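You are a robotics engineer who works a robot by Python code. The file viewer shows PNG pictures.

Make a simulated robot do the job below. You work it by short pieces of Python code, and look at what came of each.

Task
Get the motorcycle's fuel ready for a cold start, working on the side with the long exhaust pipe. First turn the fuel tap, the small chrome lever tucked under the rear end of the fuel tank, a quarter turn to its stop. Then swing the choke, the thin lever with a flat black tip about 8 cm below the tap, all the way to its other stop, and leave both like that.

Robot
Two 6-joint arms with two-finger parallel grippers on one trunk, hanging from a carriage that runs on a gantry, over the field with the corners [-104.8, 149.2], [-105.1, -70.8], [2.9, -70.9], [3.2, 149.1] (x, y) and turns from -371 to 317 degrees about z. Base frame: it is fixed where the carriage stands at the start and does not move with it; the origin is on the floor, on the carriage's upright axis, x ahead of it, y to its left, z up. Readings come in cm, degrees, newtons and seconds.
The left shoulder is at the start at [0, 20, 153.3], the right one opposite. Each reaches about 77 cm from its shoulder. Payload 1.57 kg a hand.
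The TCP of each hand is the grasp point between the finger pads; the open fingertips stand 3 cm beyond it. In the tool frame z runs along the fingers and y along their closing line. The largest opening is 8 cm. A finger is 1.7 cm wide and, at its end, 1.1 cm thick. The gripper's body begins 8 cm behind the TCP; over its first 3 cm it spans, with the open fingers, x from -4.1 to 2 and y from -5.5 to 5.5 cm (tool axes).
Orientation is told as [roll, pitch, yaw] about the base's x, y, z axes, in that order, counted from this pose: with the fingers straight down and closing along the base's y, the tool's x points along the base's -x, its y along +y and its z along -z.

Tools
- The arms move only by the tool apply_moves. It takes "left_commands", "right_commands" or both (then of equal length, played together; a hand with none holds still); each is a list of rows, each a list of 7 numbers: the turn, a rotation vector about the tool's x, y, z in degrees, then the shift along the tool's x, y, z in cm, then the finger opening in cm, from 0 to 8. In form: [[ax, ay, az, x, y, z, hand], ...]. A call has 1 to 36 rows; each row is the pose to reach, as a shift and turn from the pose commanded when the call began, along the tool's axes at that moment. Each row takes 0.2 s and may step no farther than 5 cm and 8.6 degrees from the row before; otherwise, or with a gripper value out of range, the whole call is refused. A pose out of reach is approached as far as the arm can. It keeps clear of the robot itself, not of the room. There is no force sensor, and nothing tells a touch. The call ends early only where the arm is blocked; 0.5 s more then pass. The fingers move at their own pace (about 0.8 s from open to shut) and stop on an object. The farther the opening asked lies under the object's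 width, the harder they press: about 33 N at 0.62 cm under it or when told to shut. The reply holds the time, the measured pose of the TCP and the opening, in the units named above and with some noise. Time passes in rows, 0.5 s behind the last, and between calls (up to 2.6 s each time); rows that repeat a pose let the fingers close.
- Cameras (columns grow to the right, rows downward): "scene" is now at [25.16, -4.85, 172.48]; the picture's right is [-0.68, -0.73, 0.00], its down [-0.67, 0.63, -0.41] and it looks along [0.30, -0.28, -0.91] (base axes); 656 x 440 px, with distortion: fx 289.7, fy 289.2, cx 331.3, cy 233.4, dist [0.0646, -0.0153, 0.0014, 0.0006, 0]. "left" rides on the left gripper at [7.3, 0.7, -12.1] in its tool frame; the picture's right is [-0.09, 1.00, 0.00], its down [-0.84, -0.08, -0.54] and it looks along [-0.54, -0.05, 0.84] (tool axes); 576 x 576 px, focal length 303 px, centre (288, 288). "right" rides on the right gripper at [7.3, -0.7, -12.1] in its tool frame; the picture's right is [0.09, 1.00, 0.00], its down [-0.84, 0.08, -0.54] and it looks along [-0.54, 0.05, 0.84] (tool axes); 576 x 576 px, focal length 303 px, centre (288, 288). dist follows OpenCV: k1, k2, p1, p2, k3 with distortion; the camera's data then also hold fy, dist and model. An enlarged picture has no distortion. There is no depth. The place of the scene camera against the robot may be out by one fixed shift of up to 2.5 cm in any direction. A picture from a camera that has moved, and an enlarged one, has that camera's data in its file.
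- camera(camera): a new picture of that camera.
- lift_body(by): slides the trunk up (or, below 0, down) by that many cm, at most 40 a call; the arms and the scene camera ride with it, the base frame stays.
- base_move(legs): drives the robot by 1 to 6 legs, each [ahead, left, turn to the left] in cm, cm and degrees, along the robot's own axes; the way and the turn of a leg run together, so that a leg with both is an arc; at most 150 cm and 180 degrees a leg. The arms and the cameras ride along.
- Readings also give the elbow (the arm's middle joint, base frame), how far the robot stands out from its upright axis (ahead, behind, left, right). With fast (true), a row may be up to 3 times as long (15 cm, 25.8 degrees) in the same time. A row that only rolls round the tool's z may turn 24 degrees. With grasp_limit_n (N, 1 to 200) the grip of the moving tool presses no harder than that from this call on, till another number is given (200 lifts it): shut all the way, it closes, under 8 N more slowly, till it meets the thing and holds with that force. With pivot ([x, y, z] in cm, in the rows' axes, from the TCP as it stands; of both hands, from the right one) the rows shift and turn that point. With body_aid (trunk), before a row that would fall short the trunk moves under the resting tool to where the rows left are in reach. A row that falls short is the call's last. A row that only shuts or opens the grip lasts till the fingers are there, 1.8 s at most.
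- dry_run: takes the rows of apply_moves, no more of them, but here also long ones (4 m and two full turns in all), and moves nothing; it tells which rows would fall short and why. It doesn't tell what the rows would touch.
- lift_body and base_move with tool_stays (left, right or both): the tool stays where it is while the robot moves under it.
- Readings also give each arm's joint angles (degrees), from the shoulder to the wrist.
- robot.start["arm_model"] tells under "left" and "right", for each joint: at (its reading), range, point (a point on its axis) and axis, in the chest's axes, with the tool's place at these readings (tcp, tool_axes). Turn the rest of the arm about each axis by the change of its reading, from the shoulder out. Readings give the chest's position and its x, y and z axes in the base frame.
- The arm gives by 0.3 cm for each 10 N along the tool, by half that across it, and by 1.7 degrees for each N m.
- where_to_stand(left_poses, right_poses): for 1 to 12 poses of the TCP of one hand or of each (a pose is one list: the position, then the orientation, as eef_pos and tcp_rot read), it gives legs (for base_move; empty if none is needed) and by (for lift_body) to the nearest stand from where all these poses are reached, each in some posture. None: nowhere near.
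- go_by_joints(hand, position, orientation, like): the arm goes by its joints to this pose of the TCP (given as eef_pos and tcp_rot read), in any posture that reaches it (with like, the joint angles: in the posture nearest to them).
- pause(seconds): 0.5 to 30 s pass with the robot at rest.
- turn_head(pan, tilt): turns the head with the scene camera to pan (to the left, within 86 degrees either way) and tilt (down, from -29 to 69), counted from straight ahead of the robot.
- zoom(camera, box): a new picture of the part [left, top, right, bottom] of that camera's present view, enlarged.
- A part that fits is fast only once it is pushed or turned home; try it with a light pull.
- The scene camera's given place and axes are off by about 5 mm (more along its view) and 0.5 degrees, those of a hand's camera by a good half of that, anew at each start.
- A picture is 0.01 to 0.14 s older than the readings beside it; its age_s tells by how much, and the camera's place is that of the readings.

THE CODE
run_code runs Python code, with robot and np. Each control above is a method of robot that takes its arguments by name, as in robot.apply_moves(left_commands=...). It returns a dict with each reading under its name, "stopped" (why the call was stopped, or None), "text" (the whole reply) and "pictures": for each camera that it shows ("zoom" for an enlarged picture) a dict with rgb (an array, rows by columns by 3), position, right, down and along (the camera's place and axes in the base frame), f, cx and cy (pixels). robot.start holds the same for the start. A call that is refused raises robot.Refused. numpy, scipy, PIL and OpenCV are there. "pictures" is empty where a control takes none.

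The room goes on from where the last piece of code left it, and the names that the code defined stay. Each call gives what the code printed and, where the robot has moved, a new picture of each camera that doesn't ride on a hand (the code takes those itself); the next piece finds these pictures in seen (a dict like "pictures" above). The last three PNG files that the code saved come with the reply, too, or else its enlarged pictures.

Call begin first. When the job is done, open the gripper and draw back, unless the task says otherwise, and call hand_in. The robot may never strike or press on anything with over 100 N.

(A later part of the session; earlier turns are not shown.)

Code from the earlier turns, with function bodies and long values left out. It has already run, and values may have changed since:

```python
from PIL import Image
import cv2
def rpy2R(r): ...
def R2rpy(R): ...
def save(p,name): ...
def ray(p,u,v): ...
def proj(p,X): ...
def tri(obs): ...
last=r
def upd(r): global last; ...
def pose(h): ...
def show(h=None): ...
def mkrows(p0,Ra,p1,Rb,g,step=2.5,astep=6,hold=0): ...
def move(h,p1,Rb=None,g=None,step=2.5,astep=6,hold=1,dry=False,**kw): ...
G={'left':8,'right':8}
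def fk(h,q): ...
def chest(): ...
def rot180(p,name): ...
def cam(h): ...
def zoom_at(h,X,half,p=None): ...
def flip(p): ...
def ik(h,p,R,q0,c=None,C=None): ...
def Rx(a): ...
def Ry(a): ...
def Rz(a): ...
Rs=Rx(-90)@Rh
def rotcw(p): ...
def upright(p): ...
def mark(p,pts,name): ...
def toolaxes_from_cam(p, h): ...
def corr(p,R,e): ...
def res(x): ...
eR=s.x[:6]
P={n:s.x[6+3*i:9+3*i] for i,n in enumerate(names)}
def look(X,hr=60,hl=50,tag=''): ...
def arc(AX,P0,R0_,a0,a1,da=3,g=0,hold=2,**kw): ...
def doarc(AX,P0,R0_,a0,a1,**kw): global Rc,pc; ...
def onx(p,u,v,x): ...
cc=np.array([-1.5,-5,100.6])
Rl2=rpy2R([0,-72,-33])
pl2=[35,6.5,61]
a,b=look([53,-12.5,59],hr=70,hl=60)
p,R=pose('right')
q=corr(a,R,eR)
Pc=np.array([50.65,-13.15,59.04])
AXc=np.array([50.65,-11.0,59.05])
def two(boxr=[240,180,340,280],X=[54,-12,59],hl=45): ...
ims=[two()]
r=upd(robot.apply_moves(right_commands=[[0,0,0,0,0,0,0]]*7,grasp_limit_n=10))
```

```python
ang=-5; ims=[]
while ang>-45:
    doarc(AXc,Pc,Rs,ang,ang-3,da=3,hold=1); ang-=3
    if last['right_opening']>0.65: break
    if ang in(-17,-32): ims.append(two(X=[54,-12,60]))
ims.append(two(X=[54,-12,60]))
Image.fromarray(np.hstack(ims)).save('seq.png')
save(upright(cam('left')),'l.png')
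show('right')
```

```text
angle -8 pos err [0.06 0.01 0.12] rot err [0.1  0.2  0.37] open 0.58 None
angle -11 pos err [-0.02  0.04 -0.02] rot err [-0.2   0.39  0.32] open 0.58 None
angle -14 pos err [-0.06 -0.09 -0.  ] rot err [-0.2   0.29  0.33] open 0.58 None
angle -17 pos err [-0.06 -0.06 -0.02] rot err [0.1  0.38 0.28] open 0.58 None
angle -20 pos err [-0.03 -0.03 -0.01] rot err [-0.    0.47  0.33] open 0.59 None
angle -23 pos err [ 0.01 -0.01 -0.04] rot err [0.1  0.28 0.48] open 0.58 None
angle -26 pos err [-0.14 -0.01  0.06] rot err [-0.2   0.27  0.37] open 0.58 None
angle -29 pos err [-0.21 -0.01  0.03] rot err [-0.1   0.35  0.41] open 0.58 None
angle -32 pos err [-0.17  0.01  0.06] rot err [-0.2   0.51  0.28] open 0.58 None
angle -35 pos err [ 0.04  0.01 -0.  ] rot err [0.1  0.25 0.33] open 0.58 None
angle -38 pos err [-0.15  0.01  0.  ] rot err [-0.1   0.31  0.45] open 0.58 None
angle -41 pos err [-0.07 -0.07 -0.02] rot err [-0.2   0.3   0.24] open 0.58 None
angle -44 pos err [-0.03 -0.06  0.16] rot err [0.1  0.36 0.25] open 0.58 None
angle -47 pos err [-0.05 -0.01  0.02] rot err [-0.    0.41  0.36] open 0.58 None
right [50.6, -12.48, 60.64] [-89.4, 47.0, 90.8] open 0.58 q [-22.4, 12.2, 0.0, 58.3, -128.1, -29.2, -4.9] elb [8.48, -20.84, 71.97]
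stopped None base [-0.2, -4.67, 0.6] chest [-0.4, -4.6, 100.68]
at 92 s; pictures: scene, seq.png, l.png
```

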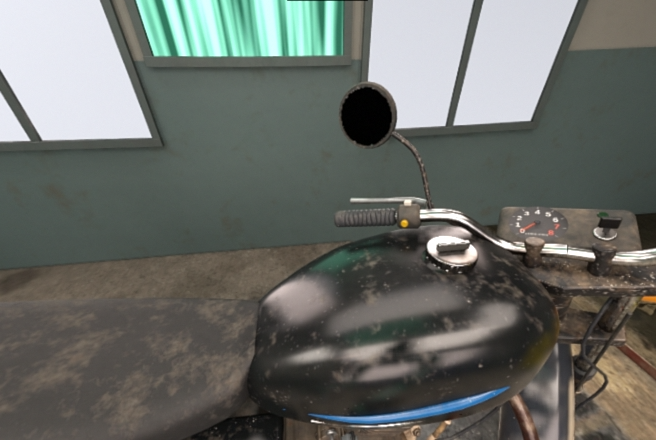

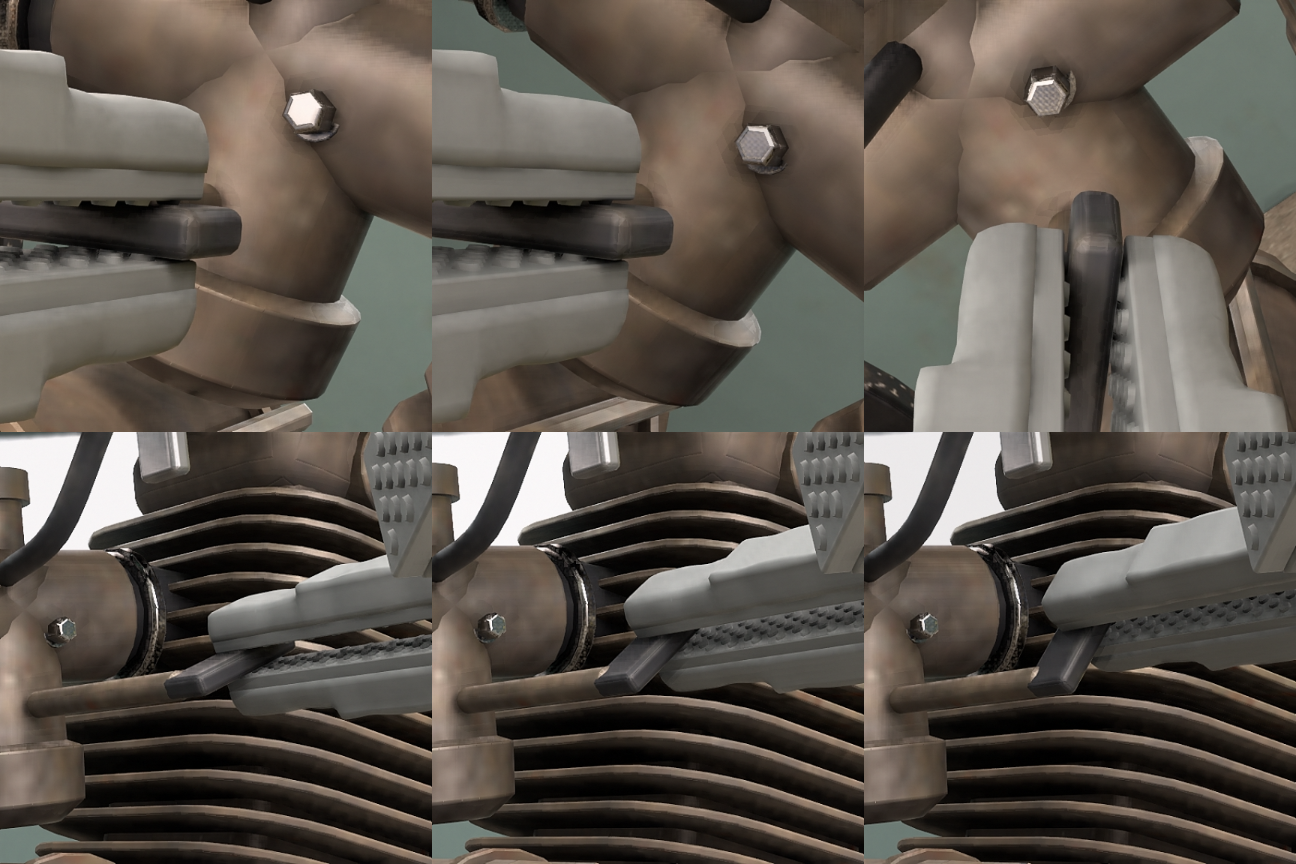

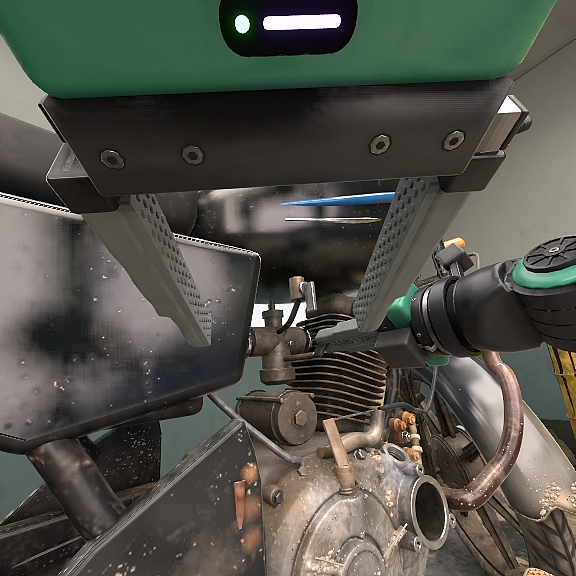

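```python
ims=[]
while ang>-92:
    doarc(AXc,Pc,Rs,ang,ang-3,da=3,hold=1); ang-=3
    ims.append(two(X=[54,-12,60]))
    if last['right_opening']>0.65: break
Image.fromarray(np.hstack(ims[-3:])).save('seq.png')
show('right')
```

```text
angle -50 pos err [-0.05  0.07 -0.08] rot err [-0.1   0.45  0.36] open 0.59 None
angle -53 pos err [-0.05 -0.03 -0.15] rot err [0.6  0.37 0.32] open 0.65 None
angle -56 pos err [-0.06 -0.12 -0.2 ] rot err [0.5  0.4  0.32] open 0.74 None
right [50.59, -12.33, 60.63] [-89.3, 55.5, 90.9] open 0.74 q [-22.6, 12.2, 0.0, 58.7, -127.2, -29.2, -14.2] elb [8.73, -21.03, 71.62]
stopped None base [-0.2, -4.67, 0.6] chest [-0.4, -4.62, 100.68]
at 95 s; pictures: scene, seq.png
```

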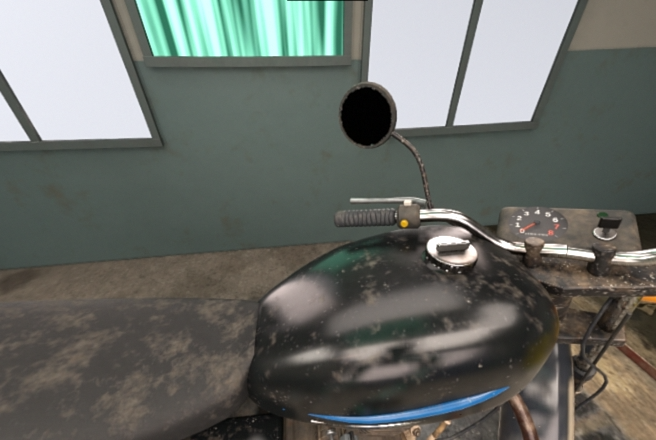

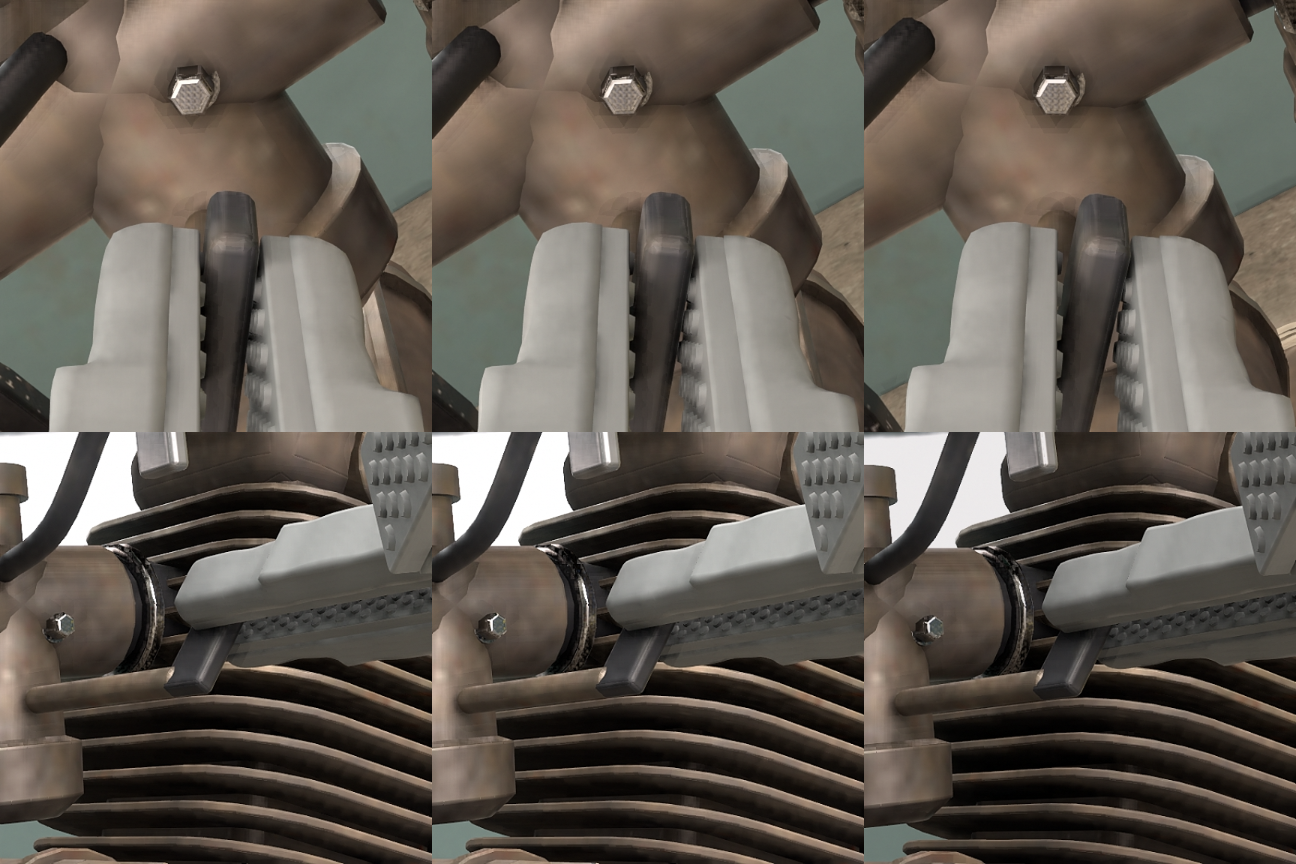

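```python
r=upd(robot.apply_moves(right_commands=[[0,0,0,0,0,0,2.0]]*5)); G['right']=2.0
show('right'); ims=[two(X=[54,-12,60])]
p,R=pose('right')
move('right',p+[-3,0,0],R,step=0.8,hold=1)
ims.append(two(X=[54,-12,60]))
move('right',[43,-12.4,60.8],R,step=1.5,hold=1)
Image.fromarray(np.hstack(ims)).save('seq.png')
move('right',[41,-11,66],Rs,step=1.5,astep=7,g=8,hold=1)
move('right',[40,-10.5,68],rpy2R([0,-80,0]),step=1.5,astep=8,hold=2)
show('right')
a,b=look([52,-11,63],hr=80,hl=70)
```

```text
right [50.48, -12.34, 60.99] [-90.1, 56.0, 90.2] open 1.97 q [-22.9, 12.2, 0.0, 58.7, -127.5, -29.7, -14.5] elb [8.73, -21.03, 71.62]
stopped None base [-0.21, -4.67, 0.6] chest [-0.42, -4.66, 100.68]
right [40.01, -10.54, 68.08] [0.6, -80.3, -0.7] open 7.99 q [-37.3, -7.8, 0.0, 109.8, -61.7, -43.4, 61.0] elb [-0.89, -25.22, 70.41]
stopped None base [-0.21, -4.67, 0.6] chest [-0.43, -4.67, 100.68]
at 104 s; pictures: scene, seq.png, look.png
```

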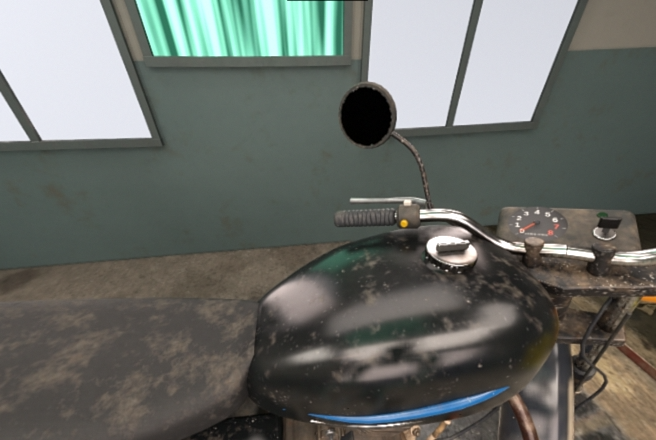

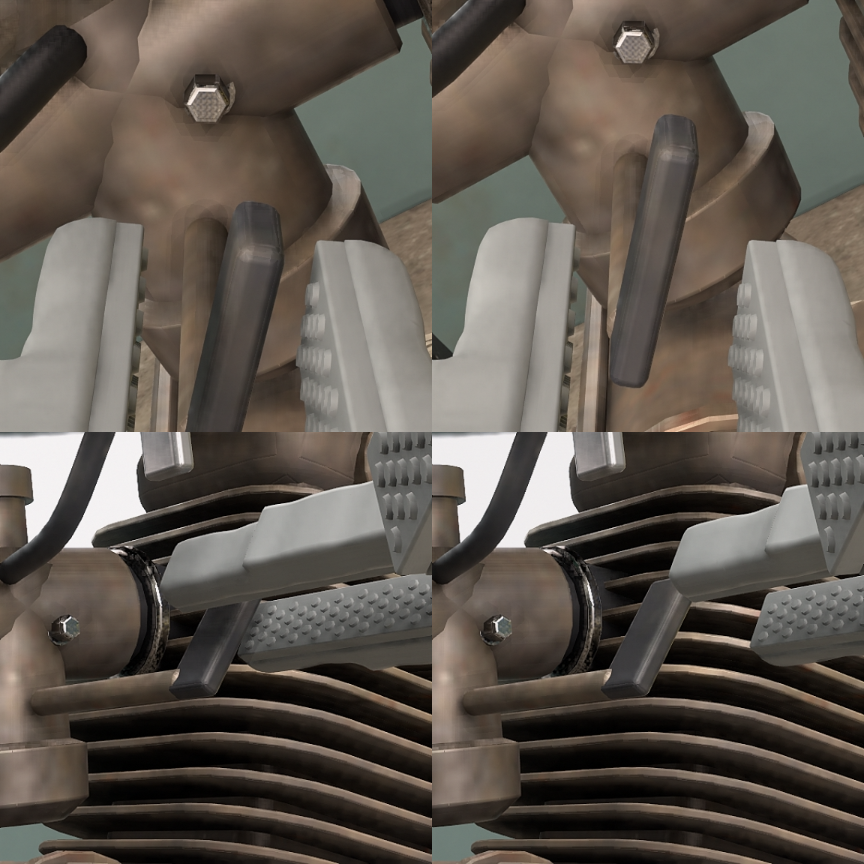

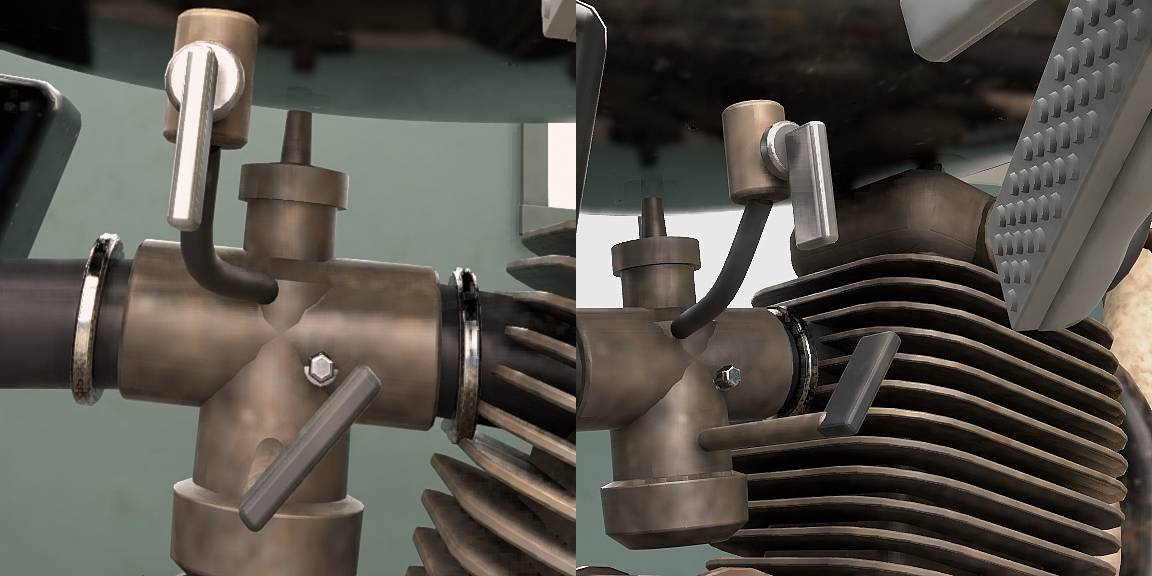

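```python
q=corr(a,pose('right')[1],eR)
t0=onx(q,198,46,50.38); t1=onx(q,181,222,50.38); print('tap down',np.degrees(np.arctan2(-(t1-t0)[2],-(t1-t0)[1])))
c0=onx(q,247,523,52.5); c1=onx(q,372,375,52.5); print(c0,c1,'choke up',np.degrees(np.arctan2((c1-c0)[2],-(c1-c0)[1])))
r=upd(robot.base_move(legs=[[-25,0,0]]))
r=upd(robot.pause(seconds=5))
show()
a,b=look([52,-11,63],hr=48,hl=48)
```

```text
tap down 88.54885665654919
[ 52.5  -10.76  58.92] [ 52.5  -13.08  61.77] choke up 50.86785943568443
left [9.46, 6.09, 61.01] [0.0, -72.1, -33.4] open 8.03 q [8.7, -17.4, 0.0, 108.6, 63.2, -45.8, -69.8] elb [-31.59, 14.07, 70.8]
right [14.67, -10.89, 68.05] [0.3, -80.4, -0.5] open 7.99 q [-37.4, -7.8, 0.0, 109.7, -61.9, -43.5, 61.1] elb [-26.43, -25.14, 70.24]
stopped None base [-25.44, -4.66, 0.1] chest [-25.73, -4.75, 100.69]
at 111 s; pictures: scene, look.png
```

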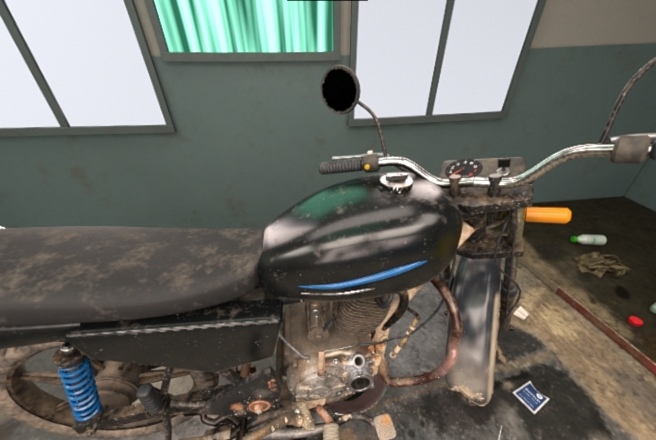

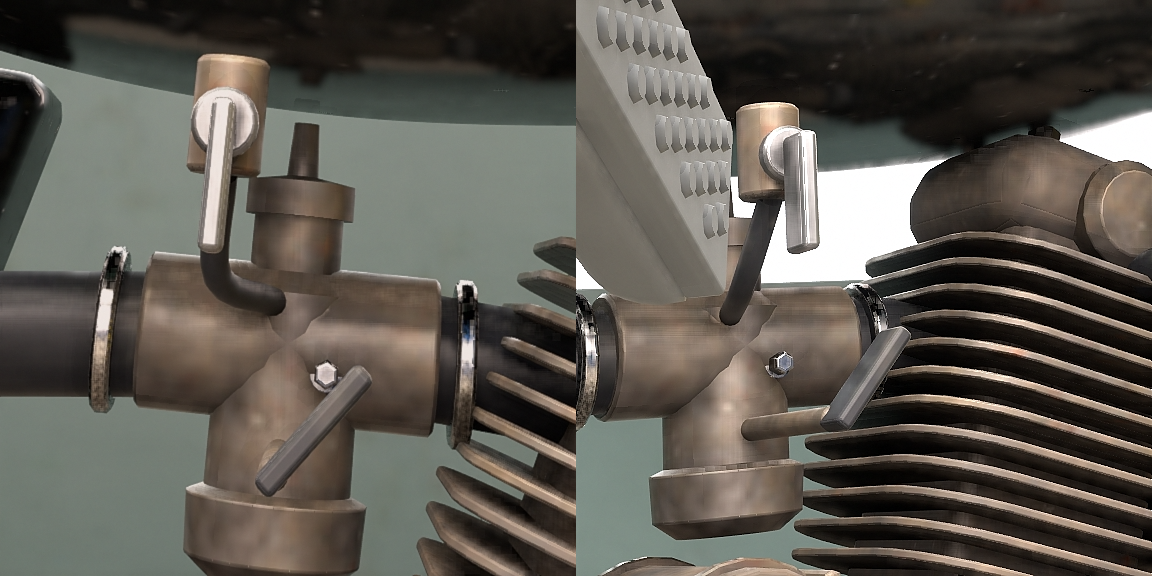

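Request:
hand_in()

```text
Handed in.
```

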